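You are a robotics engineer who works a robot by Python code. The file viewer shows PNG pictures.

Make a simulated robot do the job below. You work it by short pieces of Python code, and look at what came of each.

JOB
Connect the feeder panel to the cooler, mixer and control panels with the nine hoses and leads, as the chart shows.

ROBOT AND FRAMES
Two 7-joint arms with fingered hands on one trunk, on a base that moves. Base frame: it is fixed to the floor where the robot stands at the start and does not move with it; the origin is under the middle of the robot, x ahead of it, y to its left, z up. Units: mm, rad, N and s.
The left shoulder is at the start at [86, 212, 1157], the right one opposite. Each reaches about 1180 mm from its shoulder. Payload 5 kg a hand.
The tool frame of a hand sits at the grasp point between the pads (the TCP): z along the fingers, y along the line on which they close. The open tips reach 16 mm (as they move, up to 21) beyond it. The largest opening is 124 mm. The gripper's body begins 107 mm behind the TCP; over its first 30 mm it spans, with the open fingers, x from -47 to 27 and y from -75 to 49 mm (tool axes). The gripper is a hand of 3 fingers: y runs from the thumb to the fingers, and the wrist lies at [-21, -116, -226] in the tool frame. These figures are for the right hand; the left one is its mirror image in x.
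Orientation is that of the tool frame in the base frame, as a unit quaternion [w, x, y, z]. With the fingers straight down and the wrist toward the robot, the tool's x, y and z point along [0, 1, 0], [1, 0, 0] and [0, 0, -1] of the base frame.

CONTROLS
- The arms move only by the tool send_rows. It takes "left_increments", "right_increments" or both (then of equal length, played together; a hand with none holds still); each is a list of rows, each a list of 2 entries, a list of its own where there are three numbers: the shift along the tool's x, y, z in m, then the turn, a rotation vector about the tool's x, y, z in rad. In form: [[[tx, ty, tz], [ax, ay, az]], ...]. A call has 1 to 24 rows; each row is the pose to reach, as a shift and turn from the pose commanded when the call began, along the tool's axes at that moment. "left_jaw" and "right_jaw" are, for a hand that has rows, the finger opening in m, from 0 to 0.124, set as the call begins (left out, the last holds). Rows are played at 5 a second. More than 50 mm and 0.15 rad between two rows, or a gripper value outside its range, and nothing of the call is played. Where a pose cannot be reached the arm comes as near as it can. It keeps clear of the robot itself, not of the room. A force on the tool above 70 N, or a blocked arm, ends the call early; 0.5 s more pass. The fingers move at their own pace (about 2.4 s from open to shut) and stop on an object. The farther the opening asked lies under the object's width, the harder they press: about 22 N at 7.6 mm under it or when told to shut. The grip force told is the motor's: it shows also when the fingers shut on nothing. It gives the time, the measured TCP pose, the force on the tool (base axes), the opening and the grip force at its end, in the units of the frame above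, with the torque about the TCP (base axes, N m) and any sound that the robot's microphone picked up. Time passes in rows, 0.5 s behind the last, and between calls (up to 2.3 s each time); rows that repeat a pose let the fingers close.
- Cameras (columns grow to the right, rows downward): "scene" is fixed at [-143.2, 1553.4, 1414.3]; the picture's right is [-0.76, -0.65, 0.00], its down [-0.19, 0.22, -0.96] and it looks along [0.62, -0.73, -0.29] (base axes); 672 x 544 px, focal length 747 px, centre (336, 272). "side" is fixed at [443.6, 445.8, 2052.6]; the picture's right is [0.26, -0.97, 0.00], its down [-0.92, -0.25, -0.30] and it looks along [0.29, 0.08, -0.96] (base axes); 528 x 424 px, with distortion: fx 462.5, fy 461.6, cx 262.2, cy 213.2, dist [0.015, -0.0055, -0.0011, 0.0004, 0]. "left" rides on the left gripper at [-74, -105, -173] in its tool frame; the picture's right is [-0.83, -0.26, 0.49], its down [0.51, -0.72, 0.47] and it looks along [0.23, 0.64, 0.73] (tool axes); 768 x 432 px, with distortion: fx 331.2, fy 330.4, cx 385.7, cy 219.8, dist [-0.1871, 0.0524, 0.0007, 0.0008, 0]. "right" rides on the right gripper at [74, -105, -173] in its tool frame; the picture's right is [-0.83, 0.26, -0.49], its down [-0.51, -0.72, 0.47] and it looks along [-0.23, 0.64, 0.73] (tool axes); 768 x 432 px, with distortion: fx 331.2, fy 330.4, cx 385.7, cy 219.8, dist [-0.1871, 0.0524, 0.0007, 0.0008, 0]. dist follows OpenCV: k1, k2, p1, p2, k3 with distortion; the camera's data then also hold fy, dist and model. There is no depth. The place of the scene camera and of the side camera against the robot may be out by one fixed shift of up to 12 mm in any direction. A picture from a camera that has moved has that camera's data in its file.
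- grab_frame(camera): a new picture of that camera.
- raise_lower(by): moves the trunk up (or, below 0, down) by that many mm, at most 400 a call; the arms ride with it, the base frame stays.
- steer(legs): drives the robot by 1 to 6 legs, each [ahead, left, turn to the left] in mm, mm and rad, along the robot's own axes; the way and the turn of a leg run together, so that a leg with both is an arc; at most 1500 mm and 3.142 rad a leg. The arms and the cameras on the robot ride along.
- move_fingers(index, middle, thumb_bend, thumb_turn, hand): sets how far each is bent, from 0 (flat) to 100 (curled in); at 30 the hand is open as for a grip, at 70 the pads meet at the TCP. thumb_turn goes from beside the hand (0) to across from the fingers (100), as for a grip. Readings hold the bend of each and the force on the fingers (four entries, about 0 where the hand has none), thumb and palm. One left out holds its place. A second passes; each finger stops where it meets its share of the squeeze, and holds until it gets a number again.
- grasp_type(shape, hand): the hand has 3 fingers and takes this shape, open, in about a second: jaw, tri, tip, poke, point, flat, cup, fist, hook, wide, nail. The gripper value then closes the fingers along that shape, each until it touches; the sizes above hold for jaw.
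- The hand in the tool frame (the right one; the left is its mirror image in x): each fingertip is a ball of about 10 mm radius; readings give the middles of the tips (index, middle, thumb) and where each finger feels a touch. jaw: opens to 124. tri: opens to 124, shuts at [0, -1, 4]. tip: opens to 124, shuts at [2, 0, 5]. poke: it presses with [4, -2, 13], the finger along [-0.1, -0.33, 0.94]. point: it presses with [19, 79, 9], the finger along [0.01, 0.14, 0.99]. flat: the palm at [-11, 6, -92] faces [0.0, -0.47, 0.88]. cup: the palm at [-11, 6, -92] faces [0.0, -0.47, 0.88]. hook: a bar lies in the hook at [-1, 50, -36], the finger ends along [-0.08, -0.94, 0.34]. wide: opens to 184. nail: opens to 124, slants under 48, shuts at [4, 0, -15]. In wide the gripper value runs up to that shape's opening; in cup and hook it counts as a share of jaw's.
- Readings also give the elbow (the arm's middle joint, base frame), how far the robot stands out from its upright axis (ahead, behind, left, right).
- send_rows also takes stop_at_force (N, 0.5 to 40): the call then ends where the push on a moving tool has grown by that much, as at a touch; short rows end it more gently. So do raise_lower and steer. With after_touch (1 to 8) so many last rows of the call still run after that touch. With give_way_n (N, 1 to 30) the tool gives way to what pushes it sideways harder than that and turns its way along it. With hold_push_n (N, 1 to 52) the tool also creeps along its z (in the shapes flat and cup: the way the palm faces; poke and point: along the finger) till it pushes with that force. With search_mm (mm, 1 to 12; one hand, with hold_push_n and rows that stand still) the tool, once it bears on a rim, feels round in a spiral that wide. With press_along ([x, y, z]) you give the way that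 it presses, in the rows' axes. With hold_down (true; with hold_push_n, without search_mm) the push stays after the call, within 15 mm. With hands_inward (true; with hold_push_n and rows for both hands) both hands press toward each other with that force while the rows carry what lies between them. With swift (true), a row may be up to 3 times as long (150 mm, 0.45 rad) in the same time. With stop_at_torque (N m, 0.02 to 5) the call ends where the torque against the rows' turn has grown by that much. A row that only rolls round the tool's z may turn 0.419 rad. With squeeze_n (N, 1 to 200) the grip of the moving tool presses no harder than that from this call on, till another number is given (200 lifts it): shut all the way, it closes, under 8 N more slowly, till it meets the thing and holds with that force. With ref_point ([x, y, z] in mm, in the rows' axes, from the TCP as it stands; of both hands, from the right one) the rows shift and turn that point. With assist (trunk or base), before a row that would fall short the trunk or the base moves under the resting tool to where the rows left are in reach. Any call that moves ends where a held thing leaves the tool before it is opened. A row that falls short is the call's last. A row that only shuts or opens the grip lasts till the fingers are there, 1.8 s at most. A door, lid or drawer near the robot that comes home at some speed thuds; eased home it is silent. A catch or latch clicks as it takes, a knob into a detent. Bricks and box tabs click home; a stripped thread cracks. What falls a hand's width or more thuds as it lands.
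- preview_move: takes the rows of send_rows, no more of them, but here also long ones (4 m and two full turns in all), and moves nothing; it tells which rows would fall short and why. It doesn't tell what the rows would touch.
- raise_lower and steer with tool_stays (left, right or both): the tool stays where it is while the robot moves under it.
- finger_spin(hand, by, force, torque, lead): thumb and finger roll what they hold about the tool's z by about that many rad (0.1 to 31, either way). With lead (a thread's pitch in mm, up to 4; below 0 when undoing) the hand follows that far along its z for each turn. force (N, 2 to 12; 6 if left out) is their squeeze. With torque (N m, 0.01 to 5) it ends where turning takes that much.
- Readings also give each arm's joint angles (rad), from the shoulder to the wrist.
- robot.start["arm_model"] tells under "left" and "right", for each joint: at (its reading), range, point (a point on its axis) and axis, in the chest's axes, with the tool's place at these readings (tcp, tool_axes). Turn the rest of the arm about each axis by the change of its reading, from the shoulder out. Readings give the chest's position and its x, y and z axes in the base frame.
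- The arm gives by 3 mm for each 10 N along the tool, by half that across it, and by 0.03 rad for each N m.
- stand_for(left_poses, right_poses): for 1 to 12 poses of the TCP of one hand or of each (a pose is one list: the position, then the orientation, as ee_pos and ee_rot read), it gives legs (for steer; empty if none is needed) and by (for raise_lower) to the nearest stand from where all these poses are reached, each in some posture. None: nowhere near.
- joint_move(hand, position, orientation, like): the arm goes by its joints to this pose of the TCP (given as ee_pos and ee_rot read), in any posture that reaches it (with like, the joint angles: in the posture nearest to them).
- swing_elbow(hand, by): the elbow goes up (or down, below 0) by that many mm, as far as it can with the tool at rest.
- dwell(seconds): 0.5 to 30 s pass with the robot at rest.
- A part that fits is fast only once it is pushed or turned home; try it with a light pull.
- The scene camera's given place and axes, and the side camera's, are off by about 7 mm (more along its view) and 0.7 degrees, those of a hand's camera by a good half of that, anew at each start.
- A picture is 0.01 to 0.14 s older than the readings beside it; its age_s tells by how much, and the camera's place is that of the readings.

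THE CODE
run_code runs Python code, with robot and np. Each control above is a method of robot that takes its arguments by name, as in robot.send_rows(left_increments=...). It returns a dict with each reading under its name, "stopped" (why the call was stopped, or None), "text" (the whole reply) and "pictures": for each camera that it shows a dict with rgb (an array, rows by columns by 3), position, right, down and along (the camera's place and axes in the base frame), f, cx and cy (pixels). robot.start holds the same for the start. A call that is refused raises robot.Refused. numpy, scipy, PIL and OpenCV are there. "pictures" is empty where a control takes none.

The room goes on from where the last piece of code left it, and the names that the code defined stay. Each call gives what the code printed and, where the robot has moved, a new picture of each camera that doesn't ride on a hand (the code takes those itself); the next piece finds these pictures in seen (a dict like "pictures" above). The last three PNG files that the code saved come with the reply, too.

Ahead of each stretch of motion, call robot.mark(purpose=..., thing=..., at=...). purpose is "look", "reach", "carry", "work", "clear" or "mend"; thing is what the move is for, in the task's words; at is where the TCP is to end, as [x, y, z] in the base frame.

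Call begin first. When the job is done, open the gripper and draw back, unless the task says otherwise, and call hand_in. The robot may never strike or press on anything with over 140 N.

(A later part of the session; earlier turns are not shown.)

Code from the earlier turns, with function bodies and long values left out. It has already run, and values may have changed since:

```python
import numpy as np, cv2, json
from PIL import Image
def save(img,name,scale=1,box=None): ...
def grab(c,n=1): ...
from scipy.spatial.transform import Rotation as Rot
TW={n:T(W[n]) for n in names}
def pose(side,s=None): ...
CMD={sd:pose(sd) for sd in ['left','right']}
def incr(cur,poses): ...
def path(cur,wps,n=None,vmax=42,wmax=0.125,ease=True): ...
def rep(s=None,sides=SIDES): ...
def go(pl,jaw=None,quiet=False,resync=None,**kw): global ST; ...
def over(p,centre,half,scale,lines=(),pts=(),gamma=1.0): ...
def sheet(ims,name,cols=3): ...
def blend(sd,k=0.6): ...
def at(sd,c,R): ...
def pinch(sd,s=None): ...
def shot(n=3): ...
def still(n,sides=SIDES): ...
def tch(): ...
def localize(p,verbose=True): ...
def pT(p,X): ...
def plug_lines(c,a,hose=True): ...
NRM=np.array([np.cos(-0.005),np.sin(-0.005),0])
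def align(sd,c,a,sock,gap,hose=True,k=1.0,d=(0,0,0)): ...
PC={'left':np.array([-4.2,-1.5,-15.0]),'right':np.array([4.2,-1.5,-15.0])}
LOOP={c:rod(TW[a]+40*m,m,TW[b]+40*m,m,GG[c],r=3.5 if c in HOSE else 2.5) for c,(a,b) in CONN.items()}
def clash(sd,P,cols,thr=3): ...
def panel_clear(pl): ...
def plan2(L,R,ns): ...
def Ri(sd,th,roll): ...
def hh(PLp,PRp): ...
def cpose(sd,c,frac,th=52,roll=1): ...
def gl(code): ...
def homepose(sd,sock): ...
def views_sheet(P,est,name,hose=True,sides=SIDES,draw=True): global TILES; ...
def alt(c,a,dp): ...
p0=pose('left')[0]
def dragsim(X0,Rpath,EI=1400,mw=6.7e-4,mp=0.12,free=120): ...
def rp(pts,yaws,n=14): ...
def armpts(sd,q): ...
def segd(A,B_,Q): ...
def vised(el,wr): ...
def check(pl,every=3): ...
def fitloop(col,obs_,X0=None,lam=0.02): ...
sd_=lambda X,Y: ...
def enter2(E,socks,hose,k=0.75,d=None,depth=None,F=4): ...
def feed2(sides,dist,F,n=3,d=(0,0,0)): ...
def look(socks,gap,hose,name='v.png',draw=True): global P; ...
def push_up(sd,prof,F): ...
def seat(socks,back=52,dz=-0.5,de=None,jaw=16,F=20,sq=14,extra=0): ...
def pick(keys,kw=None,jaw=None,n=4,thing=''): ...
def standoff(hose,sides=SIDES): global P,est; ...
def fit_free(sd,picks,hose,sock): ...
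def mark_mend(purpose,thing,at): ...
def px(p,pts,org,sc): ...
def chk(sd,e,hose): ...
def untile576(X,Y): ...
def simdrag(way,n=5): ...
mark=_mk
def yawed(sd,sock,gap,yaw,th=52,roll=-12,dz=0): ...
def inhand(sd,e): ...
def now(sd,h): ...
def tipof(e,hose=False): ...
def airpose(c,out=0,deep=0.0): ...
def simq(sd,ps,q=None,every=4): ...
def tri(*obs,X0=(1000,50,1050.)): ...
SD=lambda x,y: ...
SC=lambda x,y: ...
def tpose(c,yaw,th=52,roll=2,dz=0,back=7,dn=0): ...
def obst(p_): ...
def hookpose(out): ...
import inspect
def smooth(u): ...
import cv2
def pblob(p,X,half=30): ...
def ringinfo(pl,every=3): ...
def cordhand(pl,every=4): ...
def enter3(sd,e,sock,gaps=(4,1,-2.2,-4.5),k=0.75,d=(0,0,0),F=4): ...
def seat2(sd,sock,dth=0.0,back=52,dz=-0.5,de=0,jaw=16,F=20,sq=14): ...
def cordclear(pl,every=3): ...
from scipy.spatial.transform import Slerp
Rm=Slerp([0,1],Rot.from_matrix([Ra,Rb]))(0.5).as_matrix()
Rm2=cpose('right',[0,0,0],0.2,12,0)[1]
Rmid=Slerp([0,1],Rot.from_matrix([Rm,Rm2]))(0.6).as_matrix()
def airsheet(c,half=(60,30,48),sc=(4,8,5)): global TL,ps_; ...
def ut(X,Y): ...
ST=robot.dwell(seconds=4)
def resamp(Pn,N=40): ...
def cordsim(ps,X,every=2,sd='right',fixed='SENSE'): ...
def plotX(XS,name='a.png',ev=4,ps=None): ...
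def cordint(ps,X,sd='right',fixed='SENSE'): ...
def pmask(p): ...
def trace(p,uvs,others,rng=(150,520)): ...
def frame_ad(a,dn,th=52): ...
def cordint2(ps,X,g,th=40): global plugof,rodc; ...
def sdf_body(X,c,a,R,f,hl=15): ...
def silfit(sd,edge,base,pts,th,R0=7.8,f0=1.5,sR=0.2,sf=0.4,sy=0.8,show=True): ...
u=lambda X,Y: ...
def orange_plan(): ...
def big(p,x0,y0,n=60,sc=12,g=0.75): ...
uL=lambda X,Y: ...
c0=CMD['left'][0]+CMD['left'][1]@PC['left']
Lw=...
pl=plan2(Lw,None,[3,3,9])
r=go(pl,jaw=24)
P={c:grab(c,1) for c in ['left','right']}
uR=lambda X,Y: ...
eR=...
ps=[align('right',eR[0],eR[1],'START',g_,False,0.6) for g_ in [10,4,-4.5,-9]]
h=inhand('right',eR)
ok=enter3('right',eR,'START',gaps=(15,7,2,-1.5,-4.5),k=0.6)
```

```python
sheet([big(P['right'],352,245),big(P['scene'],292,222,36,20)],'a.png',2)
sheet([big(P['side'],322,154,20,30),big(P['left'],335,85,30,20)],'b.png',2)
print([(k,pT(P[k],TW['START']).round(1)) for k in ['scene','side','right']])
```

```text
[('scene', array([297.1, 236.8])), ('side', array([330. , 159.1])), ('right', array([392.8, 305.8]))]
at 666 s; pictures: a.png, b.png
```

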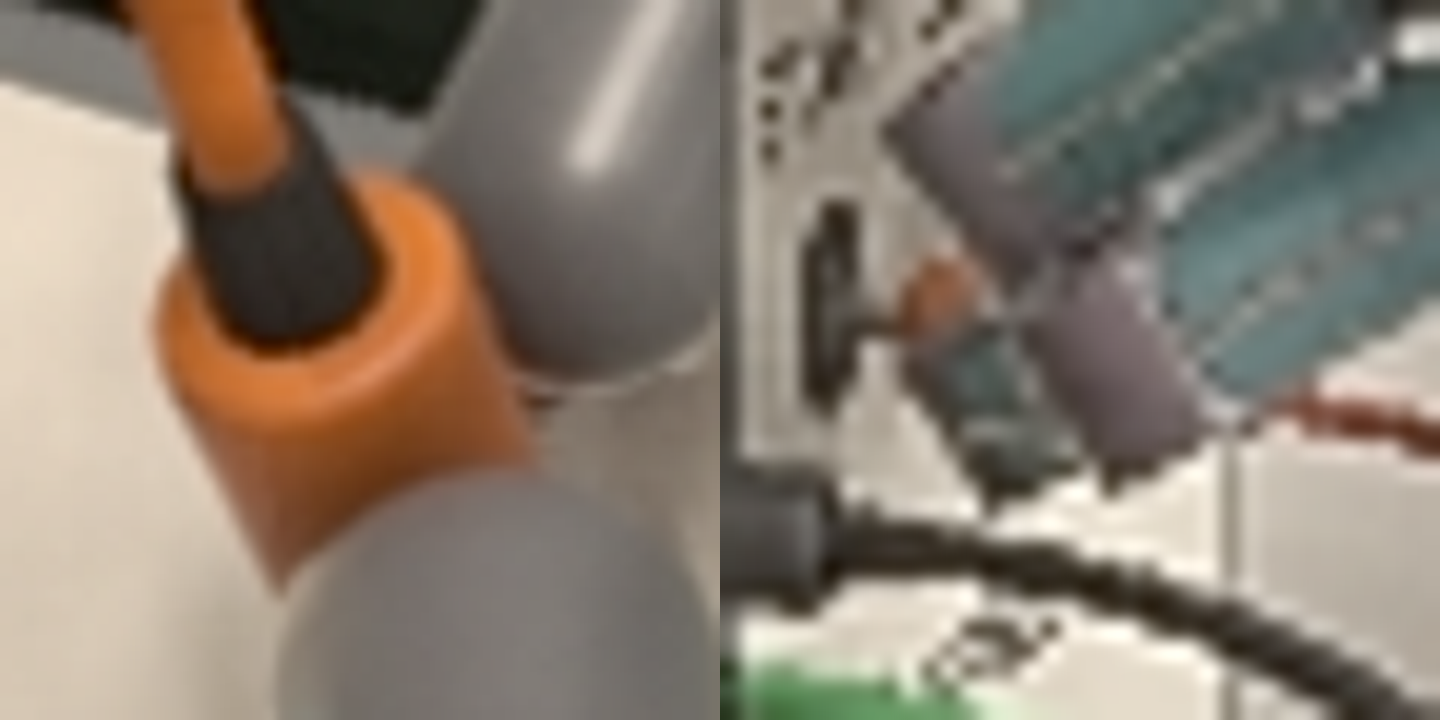

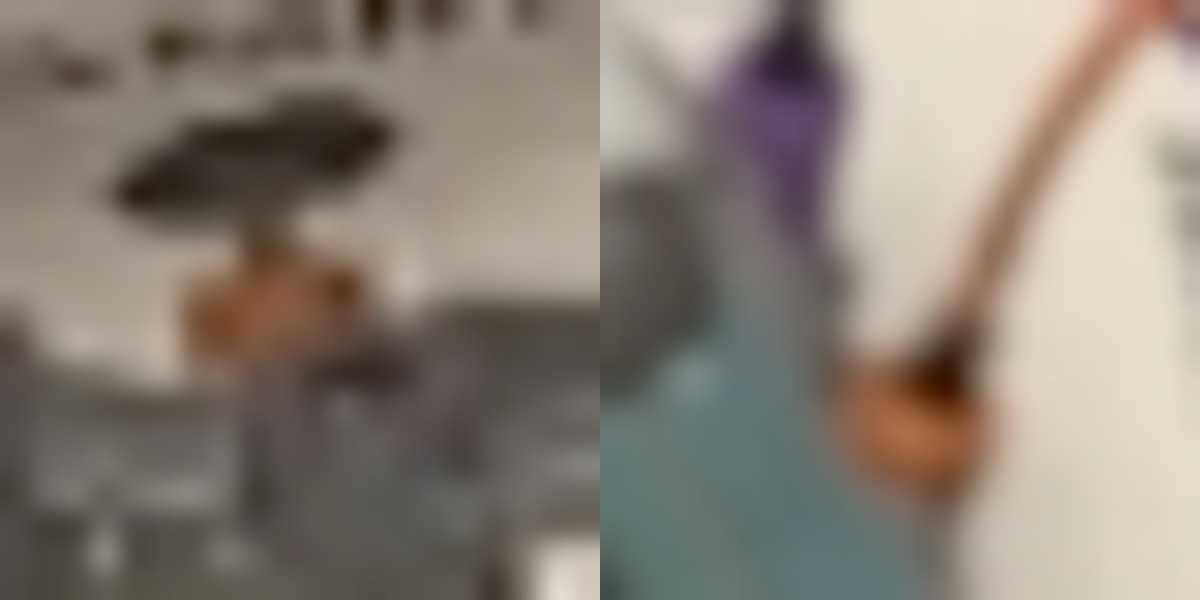

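```python
uR=lambda X,Y:(X/12+352-0.5,Y/12+245-0.5)
src=inspect.getsource(silfit).replace("q[2]/2.0","q[2]/6.0"); exec(src.replace('def silfit','def silfit2'))
eR=silfit2('right',[uR(*q) for q in [(280,595),(225,490),(165,375),(155,315),(185,255),(385,172),(440,195),(470,250),(505,350),(540,460)]],[uR(*q) for q in [(208,305),(240,340),(290,352),(345,328),(383,272)]],
   [('sr',P['right'],np.array(uR(240,140)),0.9),('front',P['side'],np.array([330.6,163.2]),np.array([0.3,0.5])),('front',P['scene'],np.array([301.5,237.5]),0.4),('rear',P['left'],np.array([350.75,104.75]),1.2)],47,f0=1.1,sR=0.1,sf=0.2,sy=1.5)
print(tipof(eR)-TW['START'],'pinch',pinch('right').round(1),'pinch along',(pinch('right')-eR[0])@eR[1],'above axis',(pinch('right')-eR[0]-((pinch('right')-eR[0])@eR[1])*eR[1]).round(1))
sheet(chk('right',eR,False),'a.png',3)
```

```text
c [990.9 -17.1 998.7] yaw,pitch [-1.9  9. ] ± [1.1 1. ] R,f,rb [7.81 1.17 4.49] tip [1018.1  -18.  1003. ] 
  res [-0.7  0.1  1.  -0.1 -2.   0.1  1.8  1.3  0.3 -1.8  1.2 -0.   0.7 -0.5 -1.5  0.1  0.   0.5 -0.6 -0.1 -0.   0.5 -0.3 -0.  -1.2  0.1  0.4 -0.5]
[ 2.347 -0.269  1.19 ] pinch [ 986.3  -16.5 1007.8] pinch along -3.198543457446781 above axis [-1.5  0.5  9.6]
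at 666 s; pictures: a.png
```

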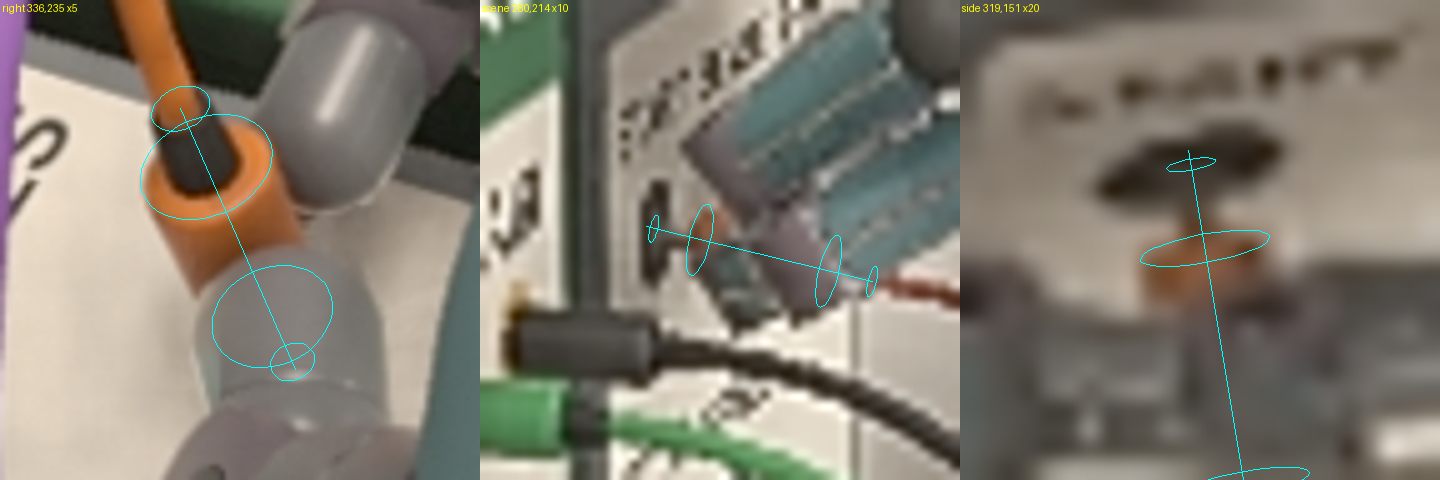

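```python
ps=[align('right',eR[0],eR[1],'START',g_,False,k_,d_) for g_,k_,d_ in [(-2.0,0.55,(0,0,0.8)),(-2.3,1.1,(0,0,0.4)),(-4.5,1.1,(0,0,0.3)),(-7,1.1,(0,0,0.3)),(-9.5,1.1,(0,0,0.3))]]
panel_clear({'right':ps}); assert check({'right':ps})
h=inhand('right',eR); p0=pose('right')[0]; c0=CMD['right'][0]
r=go({'right':ps},stop_at_force=7,resync=False); tch()
if r['stopped']:
    s_=(pose('right')[0]-p0)@NRM; pn=(ps[-1][0]-c0)@NRM; CMD['right']=(ps[-1][0]+NRM*(s_-pn),ps[-1][1])
print(tipof(now('right',h))-TW['START'])
look({'right':'START'},-8.5,False)
```

```text
{'right': {'panel': 5.3, 'table': 143.6, 'post': 693}}
rows 5 hand-hand 366 vise 328 {'right': ('elbow lowest', [535.0, -200.0, 1461.0], [1.95, 0.56, -2.57, 1.23, 0.14, 0.37, 0.61])} {('right', 1): np.float64(0.08), ('right', 2): np.float64(0.02)}
CHECK FAILS
Traceback (most recent call last):
  File "code345", line 2, in <module>
    panel_clear({'right':ps}); assert check({'right':ps})
                                      ~~~~~^^^^^^^^^^^^^^
AssertionError
at 666 s; pictures: none, as the robot has not moved
```

```python
simq('right',ps,every=1)
r=robot.preview_move(right_increments=incr(CMD['right'],ps)); print(r['text'][:600])
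print(robot.start['arm_model']['right'] if isinstance(robot.start['arm_model'],dict) else '')
```

```text
0 [ 1.96  0.59 -2.56  1.32  0.34  0.25  0.35] 0.0 [ 526. -216. 1462.]
   1 [ 1.97  0.56 -2.57  1.26  0.18  0.35  0.58] 0.061 [ 533. -202. 1467.]
   2 [ 1.96  0.56 -2.57  1.25  0.14  0.36  0.6 ] 0.011 [ 533. -203. 1463.]
   3 [ 1.96  0.56 -2.57  1.24  0.13  0.36  0.61] 0.002 [ 534. -202. 1462.]
   4 [ 1.95  0.56 -2.57  1.23  0.13  0.37  0.61] 0.0 [ 535. -201. 1461.]
every row is in reach
right fingertips at the last pose, as now bent (base frame): [[905.0, 411.0, 1008.0], [888.0, 395.0, 1065.0], [918.0, 386.0, 1017.0]]
{'at': [2.19248, 0.19862, -1.02398, 1.74044, 1.0088, -2.00992, 1.24948], 'range': [[-1.15192, 2.96706], [-0.40143, 2.56563], [-2.56563, 2.56563], [0.03491, 2.51327], [-2.86234, 2.86234], [-2.00713, 2.00713], [-3.00197, 3.00197]], 'point': [[20.0, -128.0, 0.0], [20.0, -211.7, 0.0], [134.4, -240.1, 81.9], [395.3, -276.1, 291.8], [380.4, -156.6, 374.1], [290.9, 101.2, 499.3], [342.4, 101.2, 480.1]], 'axis': [[0.0, -1.0, 0.0], [0.5824, 0.0, -0.8129], [0.7969, -0.1973, 0.571], [-0.5809, -0.5097, 0.6346], [-0.2979, 0.8587, 0.417], [0.3314, -0.3166, 0.8888], [0.9369, -0.0004, -0.3495]], 'slides': [False, False, False, False, False, False, False], 'tcp': [509.8, 122.5, 371.5], 'tool_axes': [[0.0007, 1.0, 0.0006], [0.843, -0.0009, 0.5379], [0.5379, 0.0001, -0.843]]}
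at 666 s; pictures: scene, side
```

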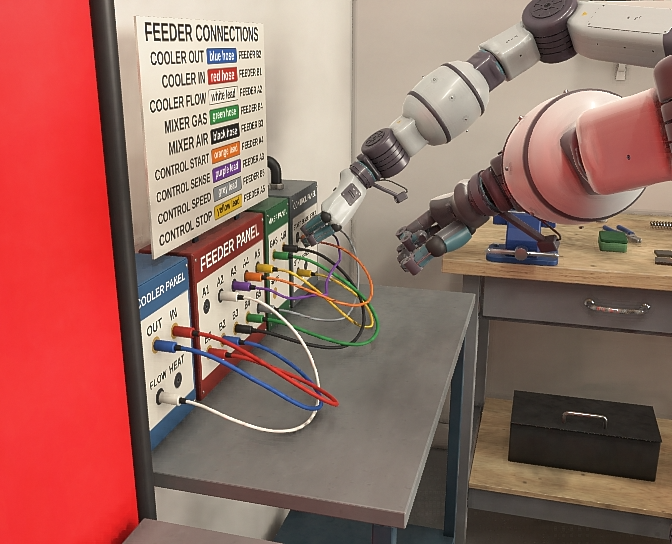

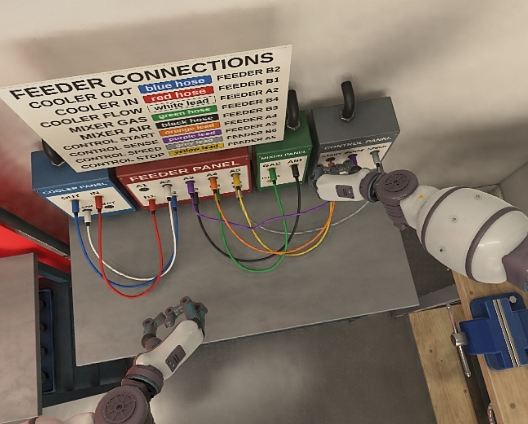

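```python
ps=[align('right',eR[0],eR[1],'START',g_,False,k_,d_) for g_,k_,d_ in [(-2.1,0.3,(0,0,1.1)),(-2.1,0.6,(0,0,1.0)),(-2.5,0.85,(0,0,0.9)),(-4.8,0.9,(0,0,0.8)),(-7.2,0.9,(0,0,0.8)),(-9.5,0.9,(0,0,0.8))]]
h=inhand('right',eR); p0=pose('right')[0]; c0=CMD['right'][0]
r=go({'right':ps},stop_at_force=7,resync=False); tch()
if r['stopped']:
    s_=(pose('right')[0]-p0)@NRM; pn=(ps[-1][0]-c0)@NRM; CMD['right']=(ps[-1][0]+NRM*(s_-pn),ps[-1][1])
print(tipof(now('right',h))-TW['START'])
look({'right':'START'},-8.5,False)
```

```text
t 666.8 stopped: stopped in row 4 (right hand): the held thing left the tool; the commanded pose is now the measured one
  > right joints allow a turn about the tool's z of: [5.236, 0.0]
  > stops so far: 2
  > stopped in row 4 (right hand): the held thing left the tool; the commanded pose is now the measured one
right p [1001.5  -15.1 1003.6] err [-7.9  2.1  1.7] [ 0.    -0.054 -0.005] F [-0.5  0.6 -0.1] M [0.   0.01 0.04] gap 0.0 grip 2.8
    tips [[6.4, 7.0, -13.3], [-11.3, -4.5, -57.5], [3.5, -9.9, -16.3]] ff [0.0, 0.1, 0.1, 0.0, 0.1, 0.0] elbow [ 524. -218. 1462.] q [ 1.96  0.6  -2.55  1.32  0.28  0.25  0.4 ]
touch None None
[3.4   1.207 1.824]
at 667 s; pictures: scene, side, v.png
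```

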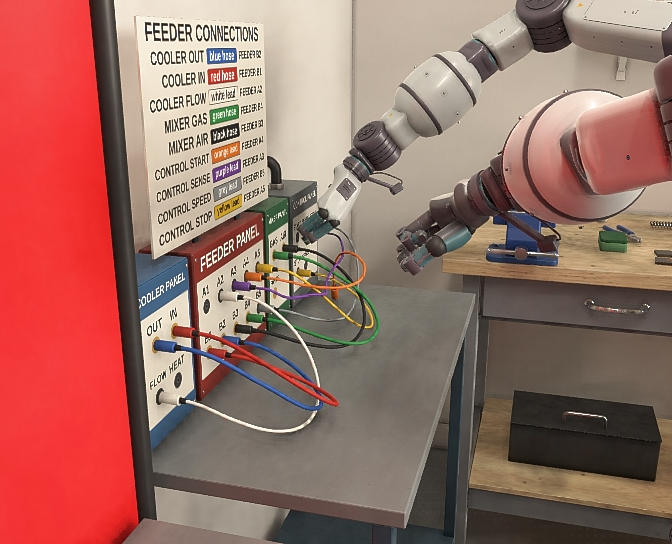

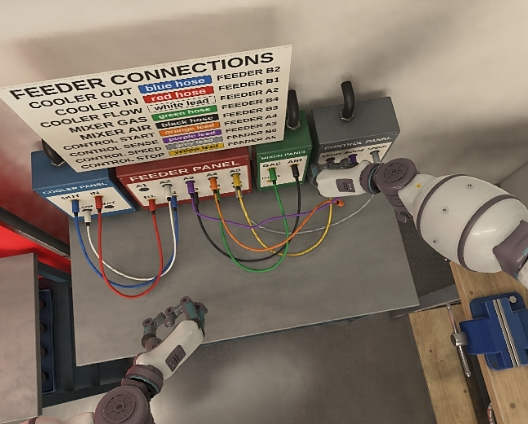

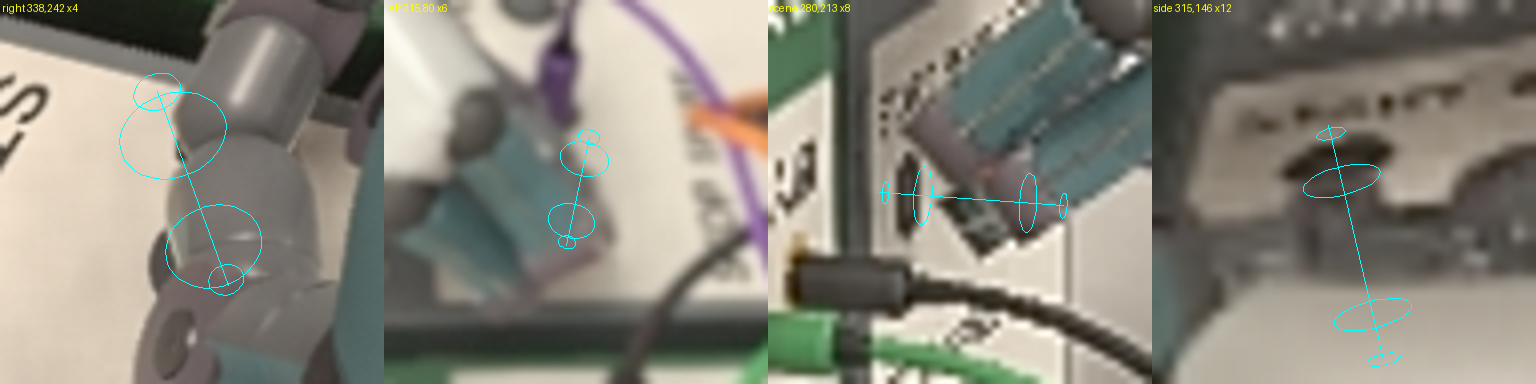

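```python
CMD['right']=pose('right')
P=shot(2)
for c_ in P: localize(P[c_],False)
save(P['scene']['rgb'],'a.png',6,(230,200,410,360))
save(P['side']['rgb'],'b.png',6,(190,140,400,290))
sheet([Image.fromarray(P['left']['rgb']),Image.fromarray(P['right']['rgb'])],'c.png',1)
```

```text
at 667 s; pictures: a.png, b.png, c.png
```

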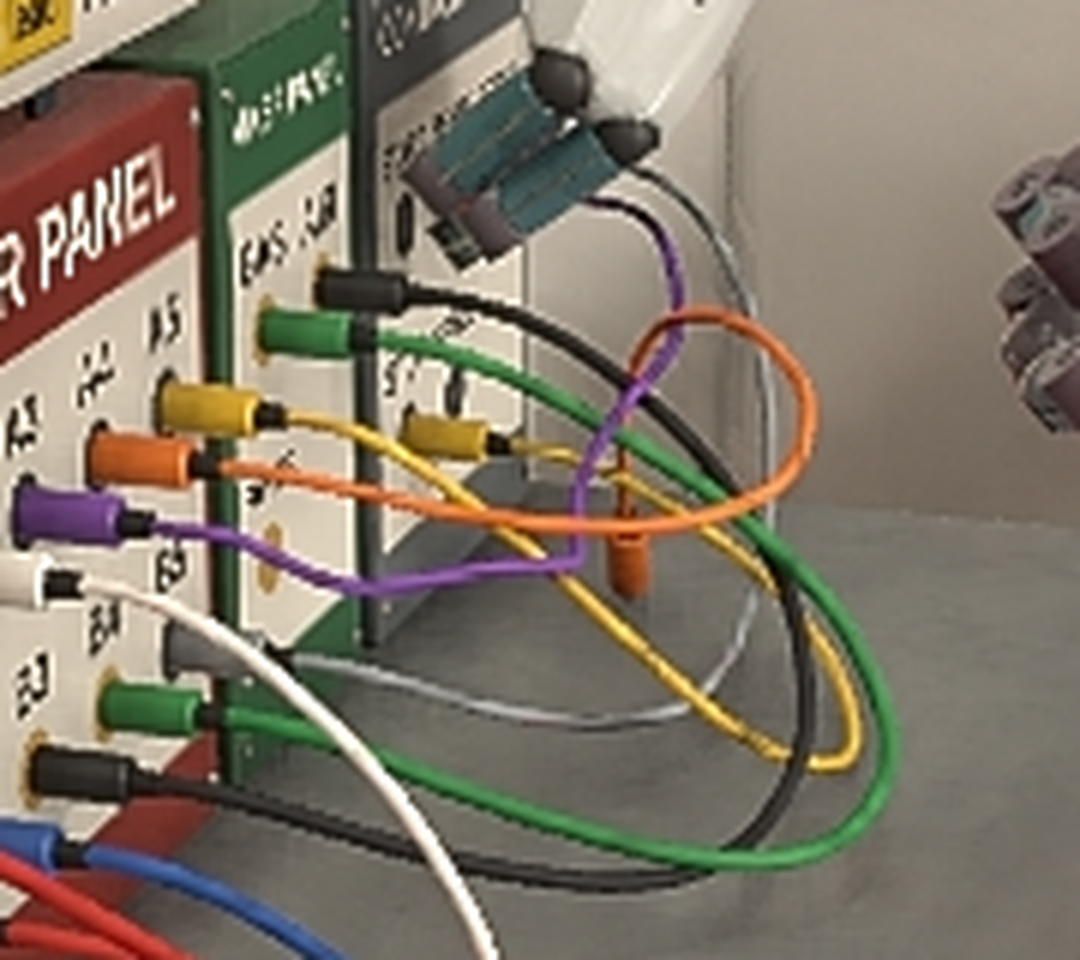

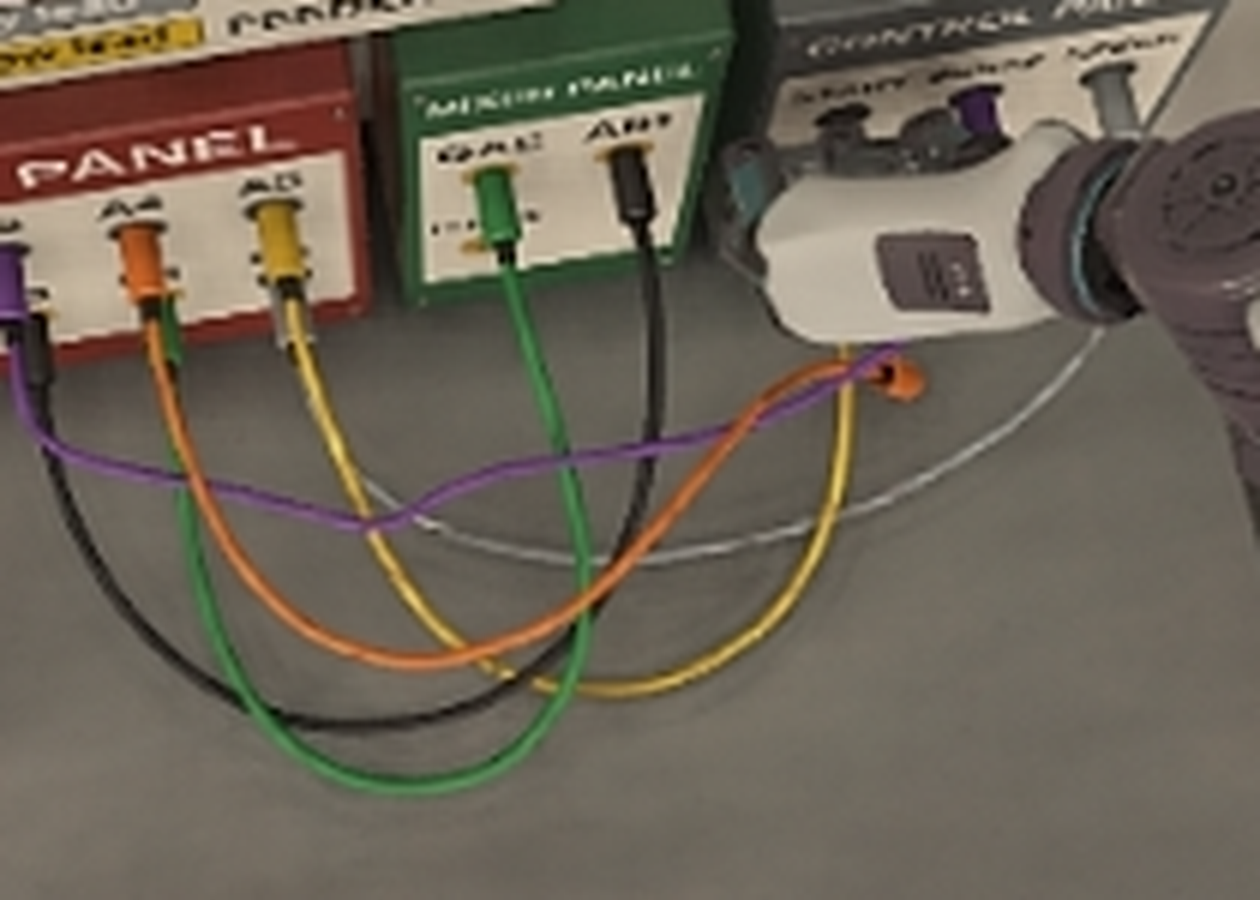

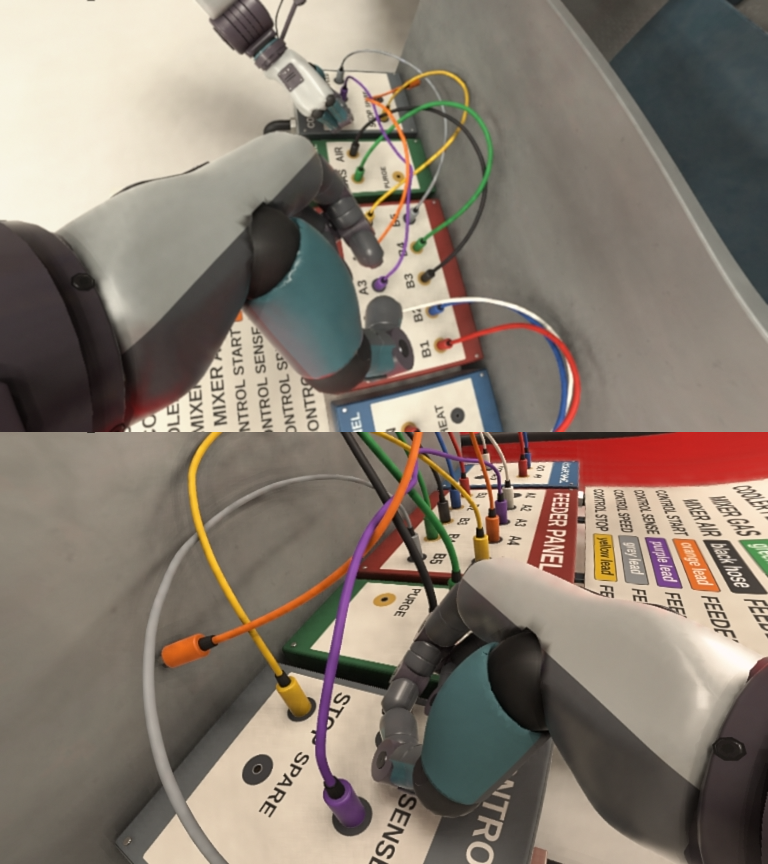

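```python
def omask(p):
    a=p['rgb'].astype(float); r_,g_,b_=a[...,0],a[...,1],a[...,2]
    return (r_>1.35*g_)&(r_<2.9*g_+10)&(g_>1.15*b_)&(r_>70)
S=P; DTs={}
for k in S:
    mk=omask(S[k]); DTs[k]=cv2.distanceTransform((~mk).astype(np.uint8),cv2.DIST_L2,5)-0.5*cv2.distanceTransform(mk.astype(np.uint8),cv2.DIST_L2,5)
tt=np.zeros(3)
sp=[(155,340),(175,420),(205,500),(250,580),(320,635),(410,662),(500,650),(570,610),(640,550),(700,480),(750,420),(810,375)]
Xo=trace(P['side'],[(x/6+190-0.5,y/6+140-0.5) for x,y in sp],['scene','left','right'],rng=(1020,1230))
print('plug',tri((P['right'],np.array([185,219.])),(P['scene'],np.array([628/6+230-.5,567/6+200-.5])),(P['side'],np.array([900/6+190-.5,380/6+140-.5])),X0=[920,-40,900]))
for c in ['black','green','yellow','grey','purple']: print(c,LOOP[c][::2 if len(LOOP[c])<30 else 4].round().astype(int).tolist())
```

```text
(215.33333333333334, 196.16666666666666) [ 970.  275. 1002.] -2.3 thumb 1421.0
(218.66666666666666, 209.5) [936. 273. 997.] -2.7 thumb 1395.0
(223.66666666666666, 222.83333333333331) [903. 266. 991.] -3.4 thumb 1367.0
(231.16666666666666, 236.16666666666669) [869. 254. 986.] 0.6 thumb 1339.0
(242.83333333333334, 245.33333333333331) [843. 230. 983.] 0.9 thumb 1315.0
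(257.8333333333333, 249.83333333333331) [825. 197. 984.] 1.0 thumb 1299.0
(272.8333333333333, 247.83333333333331) [822. 161. 993.] 1.3 thumb 1299.0
(284.5, 241.16666666666669) [833. 131. 994.] 0.9 thumb 1303.0
(296.1666666666667, 231.16666666666669) [ 850.  100. 1000.] 1.0 thumb 1317.0
(306.1666666666667, 219.5) [ 874.   72. 1002.] -3.5 thumb 1331.0
(314.5, 209.5) [897.  45. 994.] -0.8 thumb 1339.0
(324.5, 202.0) [921.  11. 961.] -1.1 thumb 1331.0
plug (array([940.4, -43.5, 870.4]), array([-0.4, -0.1, -0.5, -0.8, -0.9, -0.4]))
black [[977, 331, 922], [933, 327, 915], [893, 311, 901], [858, 285, 888], [832, 249, 882], [818, 207, 886], [819, 165, 900], [834, 129, 920], [860, 102, 946], [893, 85, 972], [932, 76, 993], [976, 73, 1002]]
green [[977, 275, 922], [933, 278, 916], [892, 279, 905], [850, 270, 893], [811, 246, 886], [786, 206, 890], [788, 165, 906], [814, 136, 931], [852, 123, 957], [892, 122, 979], [933, 126, 995], [976, 129, 1002]]
yellow [[977, 219, 1002], [935, 216, 989], [901, 206, 960], [873, 190, 927], [849, 169, 894], [831, 139, 867], [826, 100, 852], [835, 57, 852], [858, 21, 866], [891, -3, 888], [931, -15, 911], [976, -18, 922]]
grey [[977, 219, 922], [936, 211, 914], [909, 189, 899], [891, 157, 885], [880, 114, 874], [875, 64, 873], [875, 14, 883], [880, -31, 904], [891, -69, 932], [908, -98, 962], [935, -120, 989], [975, -130, 1002]]
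purple [[977, 331, 1002], [933, 315, 993], [906, 277, 976], [897, 223, 958], [899, 164, 951], [902, 115, 962], [901, 81, 984], [900, 48, 1002], [908, 3, 1008], [932, -48, 1004], [975, -74, 1002]]
at 667 s; pictures: none, as the robot has not moved
```

```python
Q=np.array([826,148,993.]); Tt=np.array([785,45,975.])
c0=CMD['right'][0]+CMD['right'][1]@PC['right']
Ra=cpose('right',[0,0,0],0.88,50,-3)[1]
Rw_=[at('right',c0+[-48,-14,44],Ra),at('right',[800,-125,1040],Rmid),airpose(Tt,out=130)]
FL=-0.15; TL_=12
Lw=[cpose('left',[712,385,1092],0.72,47,0),cpose('left',[790,220,1075],0.2,25,0),cpose('left',Q+[0,0,32],FL,TL_,0)]
pl=plan2(Lw,Rw_,[4,9,11]); print(check(pl),[hh(a,b) for a,b in list(zip(pl['left'],pl['right']))[::3]]); panel_clear(pl)
LOOP['orange']=resamp(np.vstack([TW['A4']-NRM*40,Xo[1:],[936,-28,892]]))
print([clash('right',p_,['orange','purple','grey'],thr=15) for p_ in pl['right'][:10:2]])
print(clash('left',cpose('left',Q+[0,0,-18],FL,TL_,0),['purple','green','black','yellow'],thr=25))
```

```text
left max step 24.9 0.121
right max step 23.9 0.16
rows 24 hand-hand 101 vise 205 {'left': ('elbow lowest', [576.0, 522.0, 1257.0], [1.42, 0.21, -1.53, 1.54, 0.66, -1.71, 1.45]), 'right': ('elbow lowest', [286.0, -418.0, 1328.0], [1.45, 1.29, -1.94, 2.2, 0.12, -0.92, 2.53])} 
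True [(353, 'iPIP', 'iMCP'), (318, 'iPIP', 'iMCP'), (275, 'iPIP', 'iMCP'), (238, 'iMCP', 'iMCP'), (160, 'cam', 'cam'), (114, 'cam', 'cam'), (101, 'cam', 'cam'), (113, 'cam', 'cam')]
{'left': {'panel': 120.9, 'table': 165.4, 'post': 392}, 'right': {'panel': 28.7, 'table': 122.0, 'post': 693}}
[{}, {}, {}, {}, {}]
{'green': (-22, 'iDIP', 148)}
at 667 s; pictures: none, as the robot has not moved
```

```python
pl=plan2(Lw,Rw_,[3,10,11])
if max(Rot.from_matrix(a[1].T@b[1]).magnitude() for a,b in zip([CMD['right']]+pl['right'],pl['right']))>0.148:
    Rmid2=Slerp([0,1],Rot.from_matrix([Rm,Rm2]))(0.35).as_matrix(); Rw_[1]=at('right',[800,-125,1040],Rmid2); pl=plan2(Lw,Rw_,[3,10,11])
assert check(pl)
mark('mend','orange lead',Lw[-1][0])
r=go(pl,jaw={'left':26,'right':30})
P=shot(1)
pr=pose('left'); tp=[pr[0]+pr[1]@np.array(t_) for t_ in ST['left_fingertips']]
sheet([over(P['left'],Q,100,3,[Xo[3:10]],[tp[0],tp[2],Q],0.8),over(P['scene'],Q+[0,0,20],50,6,[Xo[3:10]],[tp[0],tp[2],Q],0.8)],'a.png',2)
```

```text
left max step 21.8 0.105
right max step 26.2 0.137
rows 24 hand-hand 101 vise 205 {'left': ('elbow lowest', [576.0, 522.0, 1257.0], [1.42, 0.21, -1.53, 1.54, 0.66, -1.71, 1.45]), 'right': ('elbow lowest', [285.0, -418.0, 1325.0], [1.43, 1.29, -1.91, 2.2, 0.12, -0.92, 2.53])} 
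t 673.2 stopped: None
  > left joints allow a turn about the tool's z of: [3.142, -1.92]
  > right joints allow a turn about the tool's z of: [1.222, -1.047]
  > stops so far: 2
left p [ 829.   153.3 1008.4] err [ 3.2 -2.1 -2.8] [0.004 0.005 0.002] F [0.2 0.1 0.8] M [ 0.   -0.01  0.01] gap 25.2 grip 0.2
    tips [[-4.6, 22.4, -13.7], [13.3, -5.3, -55.8], [-2.8, -23.8, -15.5]] ff [0.1, 0.1, 0.2, 0.1, 0.0, 0.0] elbow [ 575.  518. 1255.] q [ 1.41  0.2  -1.52  1.52  0.65 -1.71  1.43]
right p [705.8 -50.8 966.1] err [ 0.2 -0.4 -1.5] [-0.003 -0.001  0.002] F [-1.1 -0.4  0. ] M [-0.01 -0.04 -0.01] gap 28.8 grip 0.1
    tips [[3.5, 24.8, -13.8], [-12.0, -4.9, -57.1], [2.6, -25.5, -16.3]] ff [0.0, 0.1, 0.0, 0.1, 0.1, 0.1] elbow [ 283. -418. 1320.] q [ 1.38  1.29 -1.86  2.2   0.12 -0.92  2.51]
at 673 s; pictures: scene, side, a.png
```

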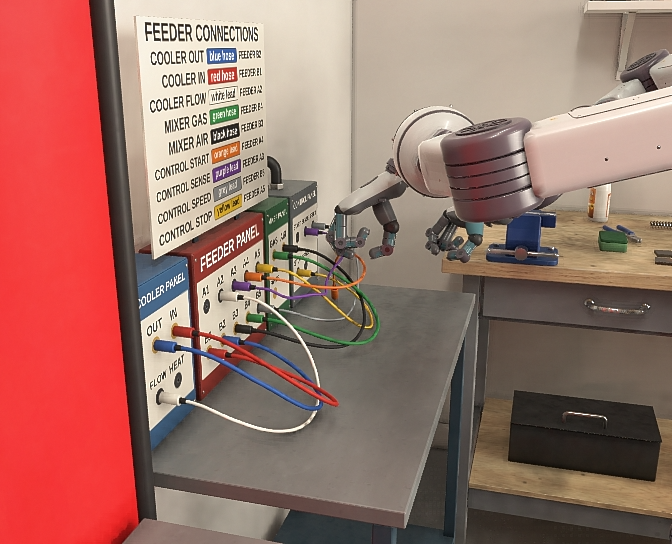

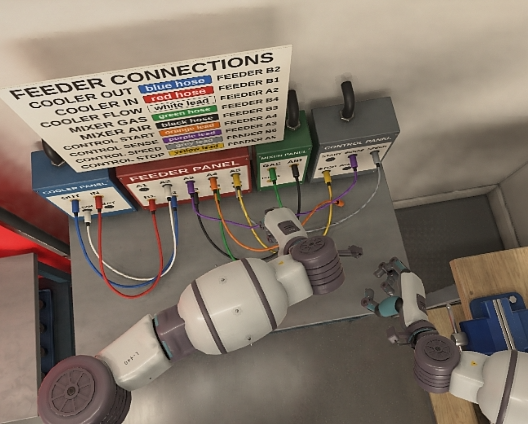

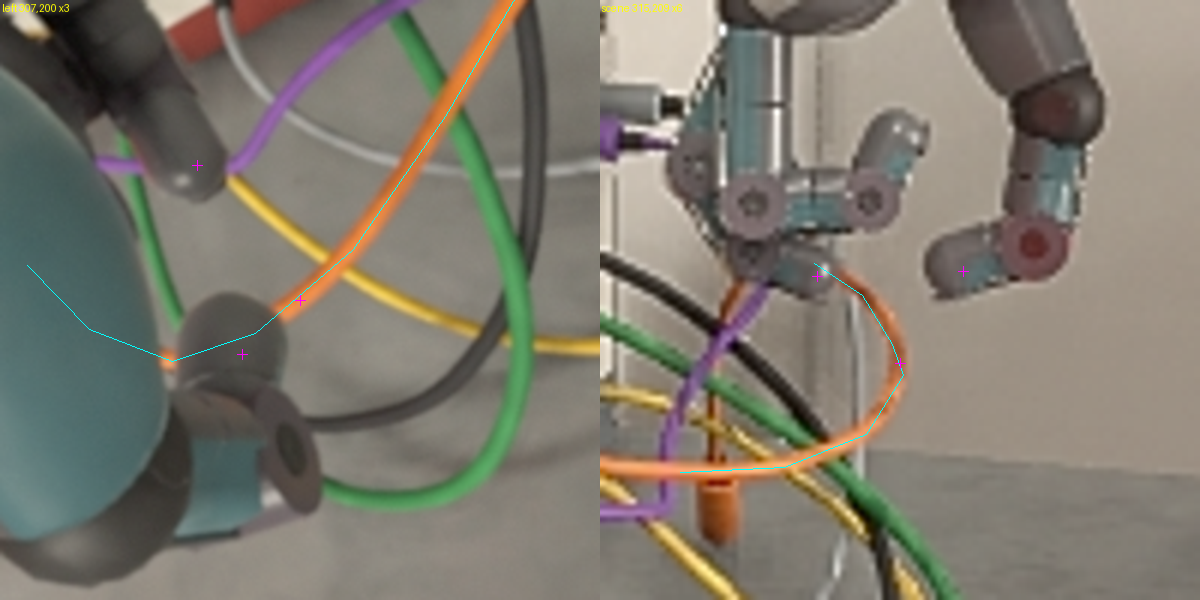

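```python
blend('left',0.8)
tg=cpose('left',Q+[-1,0,-20],FL,TL_,0)
pl={'left':path(CMD['left'],[tg],4)}; assert check(pl)
mark('mend','orange lead',tg[0])
go(pl,quiet=True); go(still(3,['left']),jaw=0,squeeze_n=14); tch()
P=shot(1)
sheet([over(P['left'],Q,100,3,gamma=0.8),over(P['scene'],Q+[0,0,0],50,6,gamma=0.8)],'a.png',2)
```

```text
rows 4 hand-hand 98 vise 1000000000.0 {'left': ('elbow lowest', [568.0, 517.0, 1230.0], [1.36, 0.2, -1.56, 1.5, 0.6, -1.65, 1.46])} 
t 676.7 stopped: None
  > left joints allow a turn about the tool's z of: [3.142, -1.92]
  > stops so far: 2
left p [826.2 156.5 960.4] err [1.4 1.1 1.2] [-0.005 -0.008  0.005] F [-0.1 -0.4  0.7] M [-0.01  0.02  0.  ] gap 0.1 grip 13.4
    tips [[-6.4, 6.3, -13.1], [12.7, -4.0, -57.1], [-2.1, -9.2, -15.3]] ff [0.0, 0.1, 0.0, 0.1, 0.0, 0.0] elbow [ 569.  523. 1230.] q [ 1.37  0.2  -1.56  1.51  0.6  -1.66  1.47]
touch None None
at 678 s; pictures: scene, side, a.png
```

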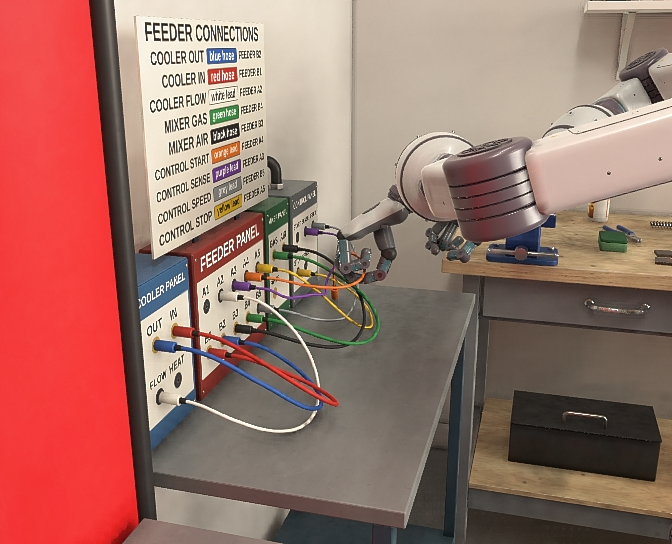

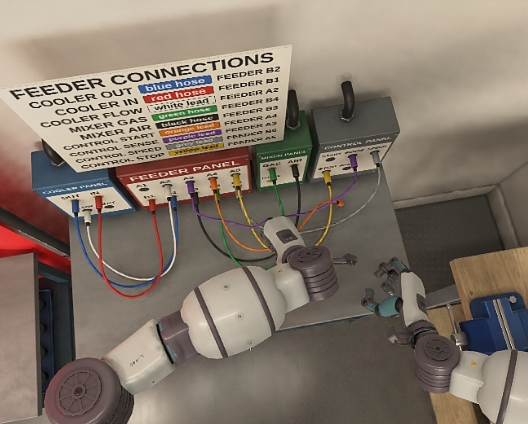

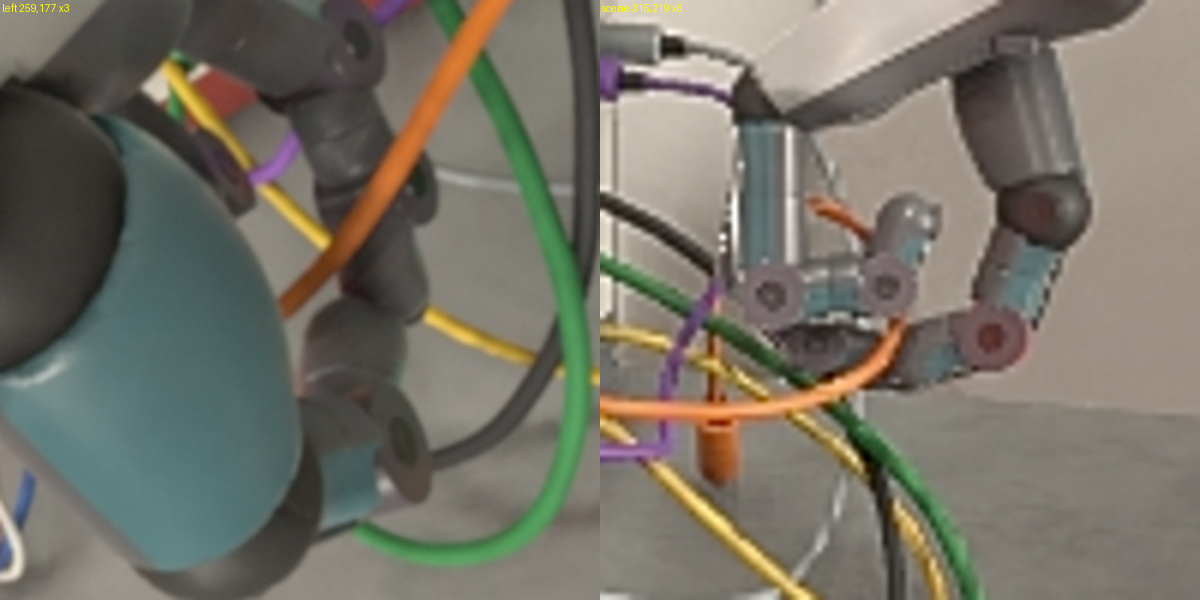

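```python
Lw=[cpose('left',[858,100,1025],-0.15,12,0),cpose('left',[905,30,1085],-0.1,10,0),cpose('left',[925,15,1140],-0.05,10,0),cpose('left',[932,50,1228],0,10,0)]
pl=plan2(Lw,None,[4,5,5,8]); assert check(pl); panel_clear(pl)
mark('mend','orange lead',Lw[-1][0])
r=go(pl,stop_at_force=None) if False else go(pl)
P=shot(1)
save(P['scene']['rgb'],'a.png',4,(220,100,460,360))
sheet([Image.fromarray(P['left']['rgb']),Image.fromarray(P['right']['rgb'])],'c.png',1)
```

```text
left max step 23.4 0.022
rows 22 hand-hand 99 vise 1000000000.0 {'left': ('elbow lowest', [574.0, 506.0, 1236.0], [1.66, -0.02, -1.38, 1.14, 0.81, -1.57, 1.01])} 
{'left': {'panel': 15.5, 'table': 126.7, 'post': 580}}
t 683.2 stopped: None
  > left joints allow a turn about the tool's z of: [1.745, -1.047]
  > stops so far: 2
left p [ 934.1   61.5 1215.5] err [0.6 4.8 1.5] [-0.008 -0.003  0.005] F [ 0.2  2.9 -3.4] M [-0.05  0.    0.  ] gap 0.1 grip 14.2
    tips [[-9.0, 4.7, -14.4], [12.1, -2.1, -71.3], [-0.8, -7.9, -15.9]] ff [0.0, 0.0, 0.1, 0.0, 0.1, 0.0] elbow [ 596.  422. 1386.] q [ 1.69  0.   -1.43  1.14  0.87 -1.54  1.04]
at 684 s; pictures: scene, side, a.png, c.png
```

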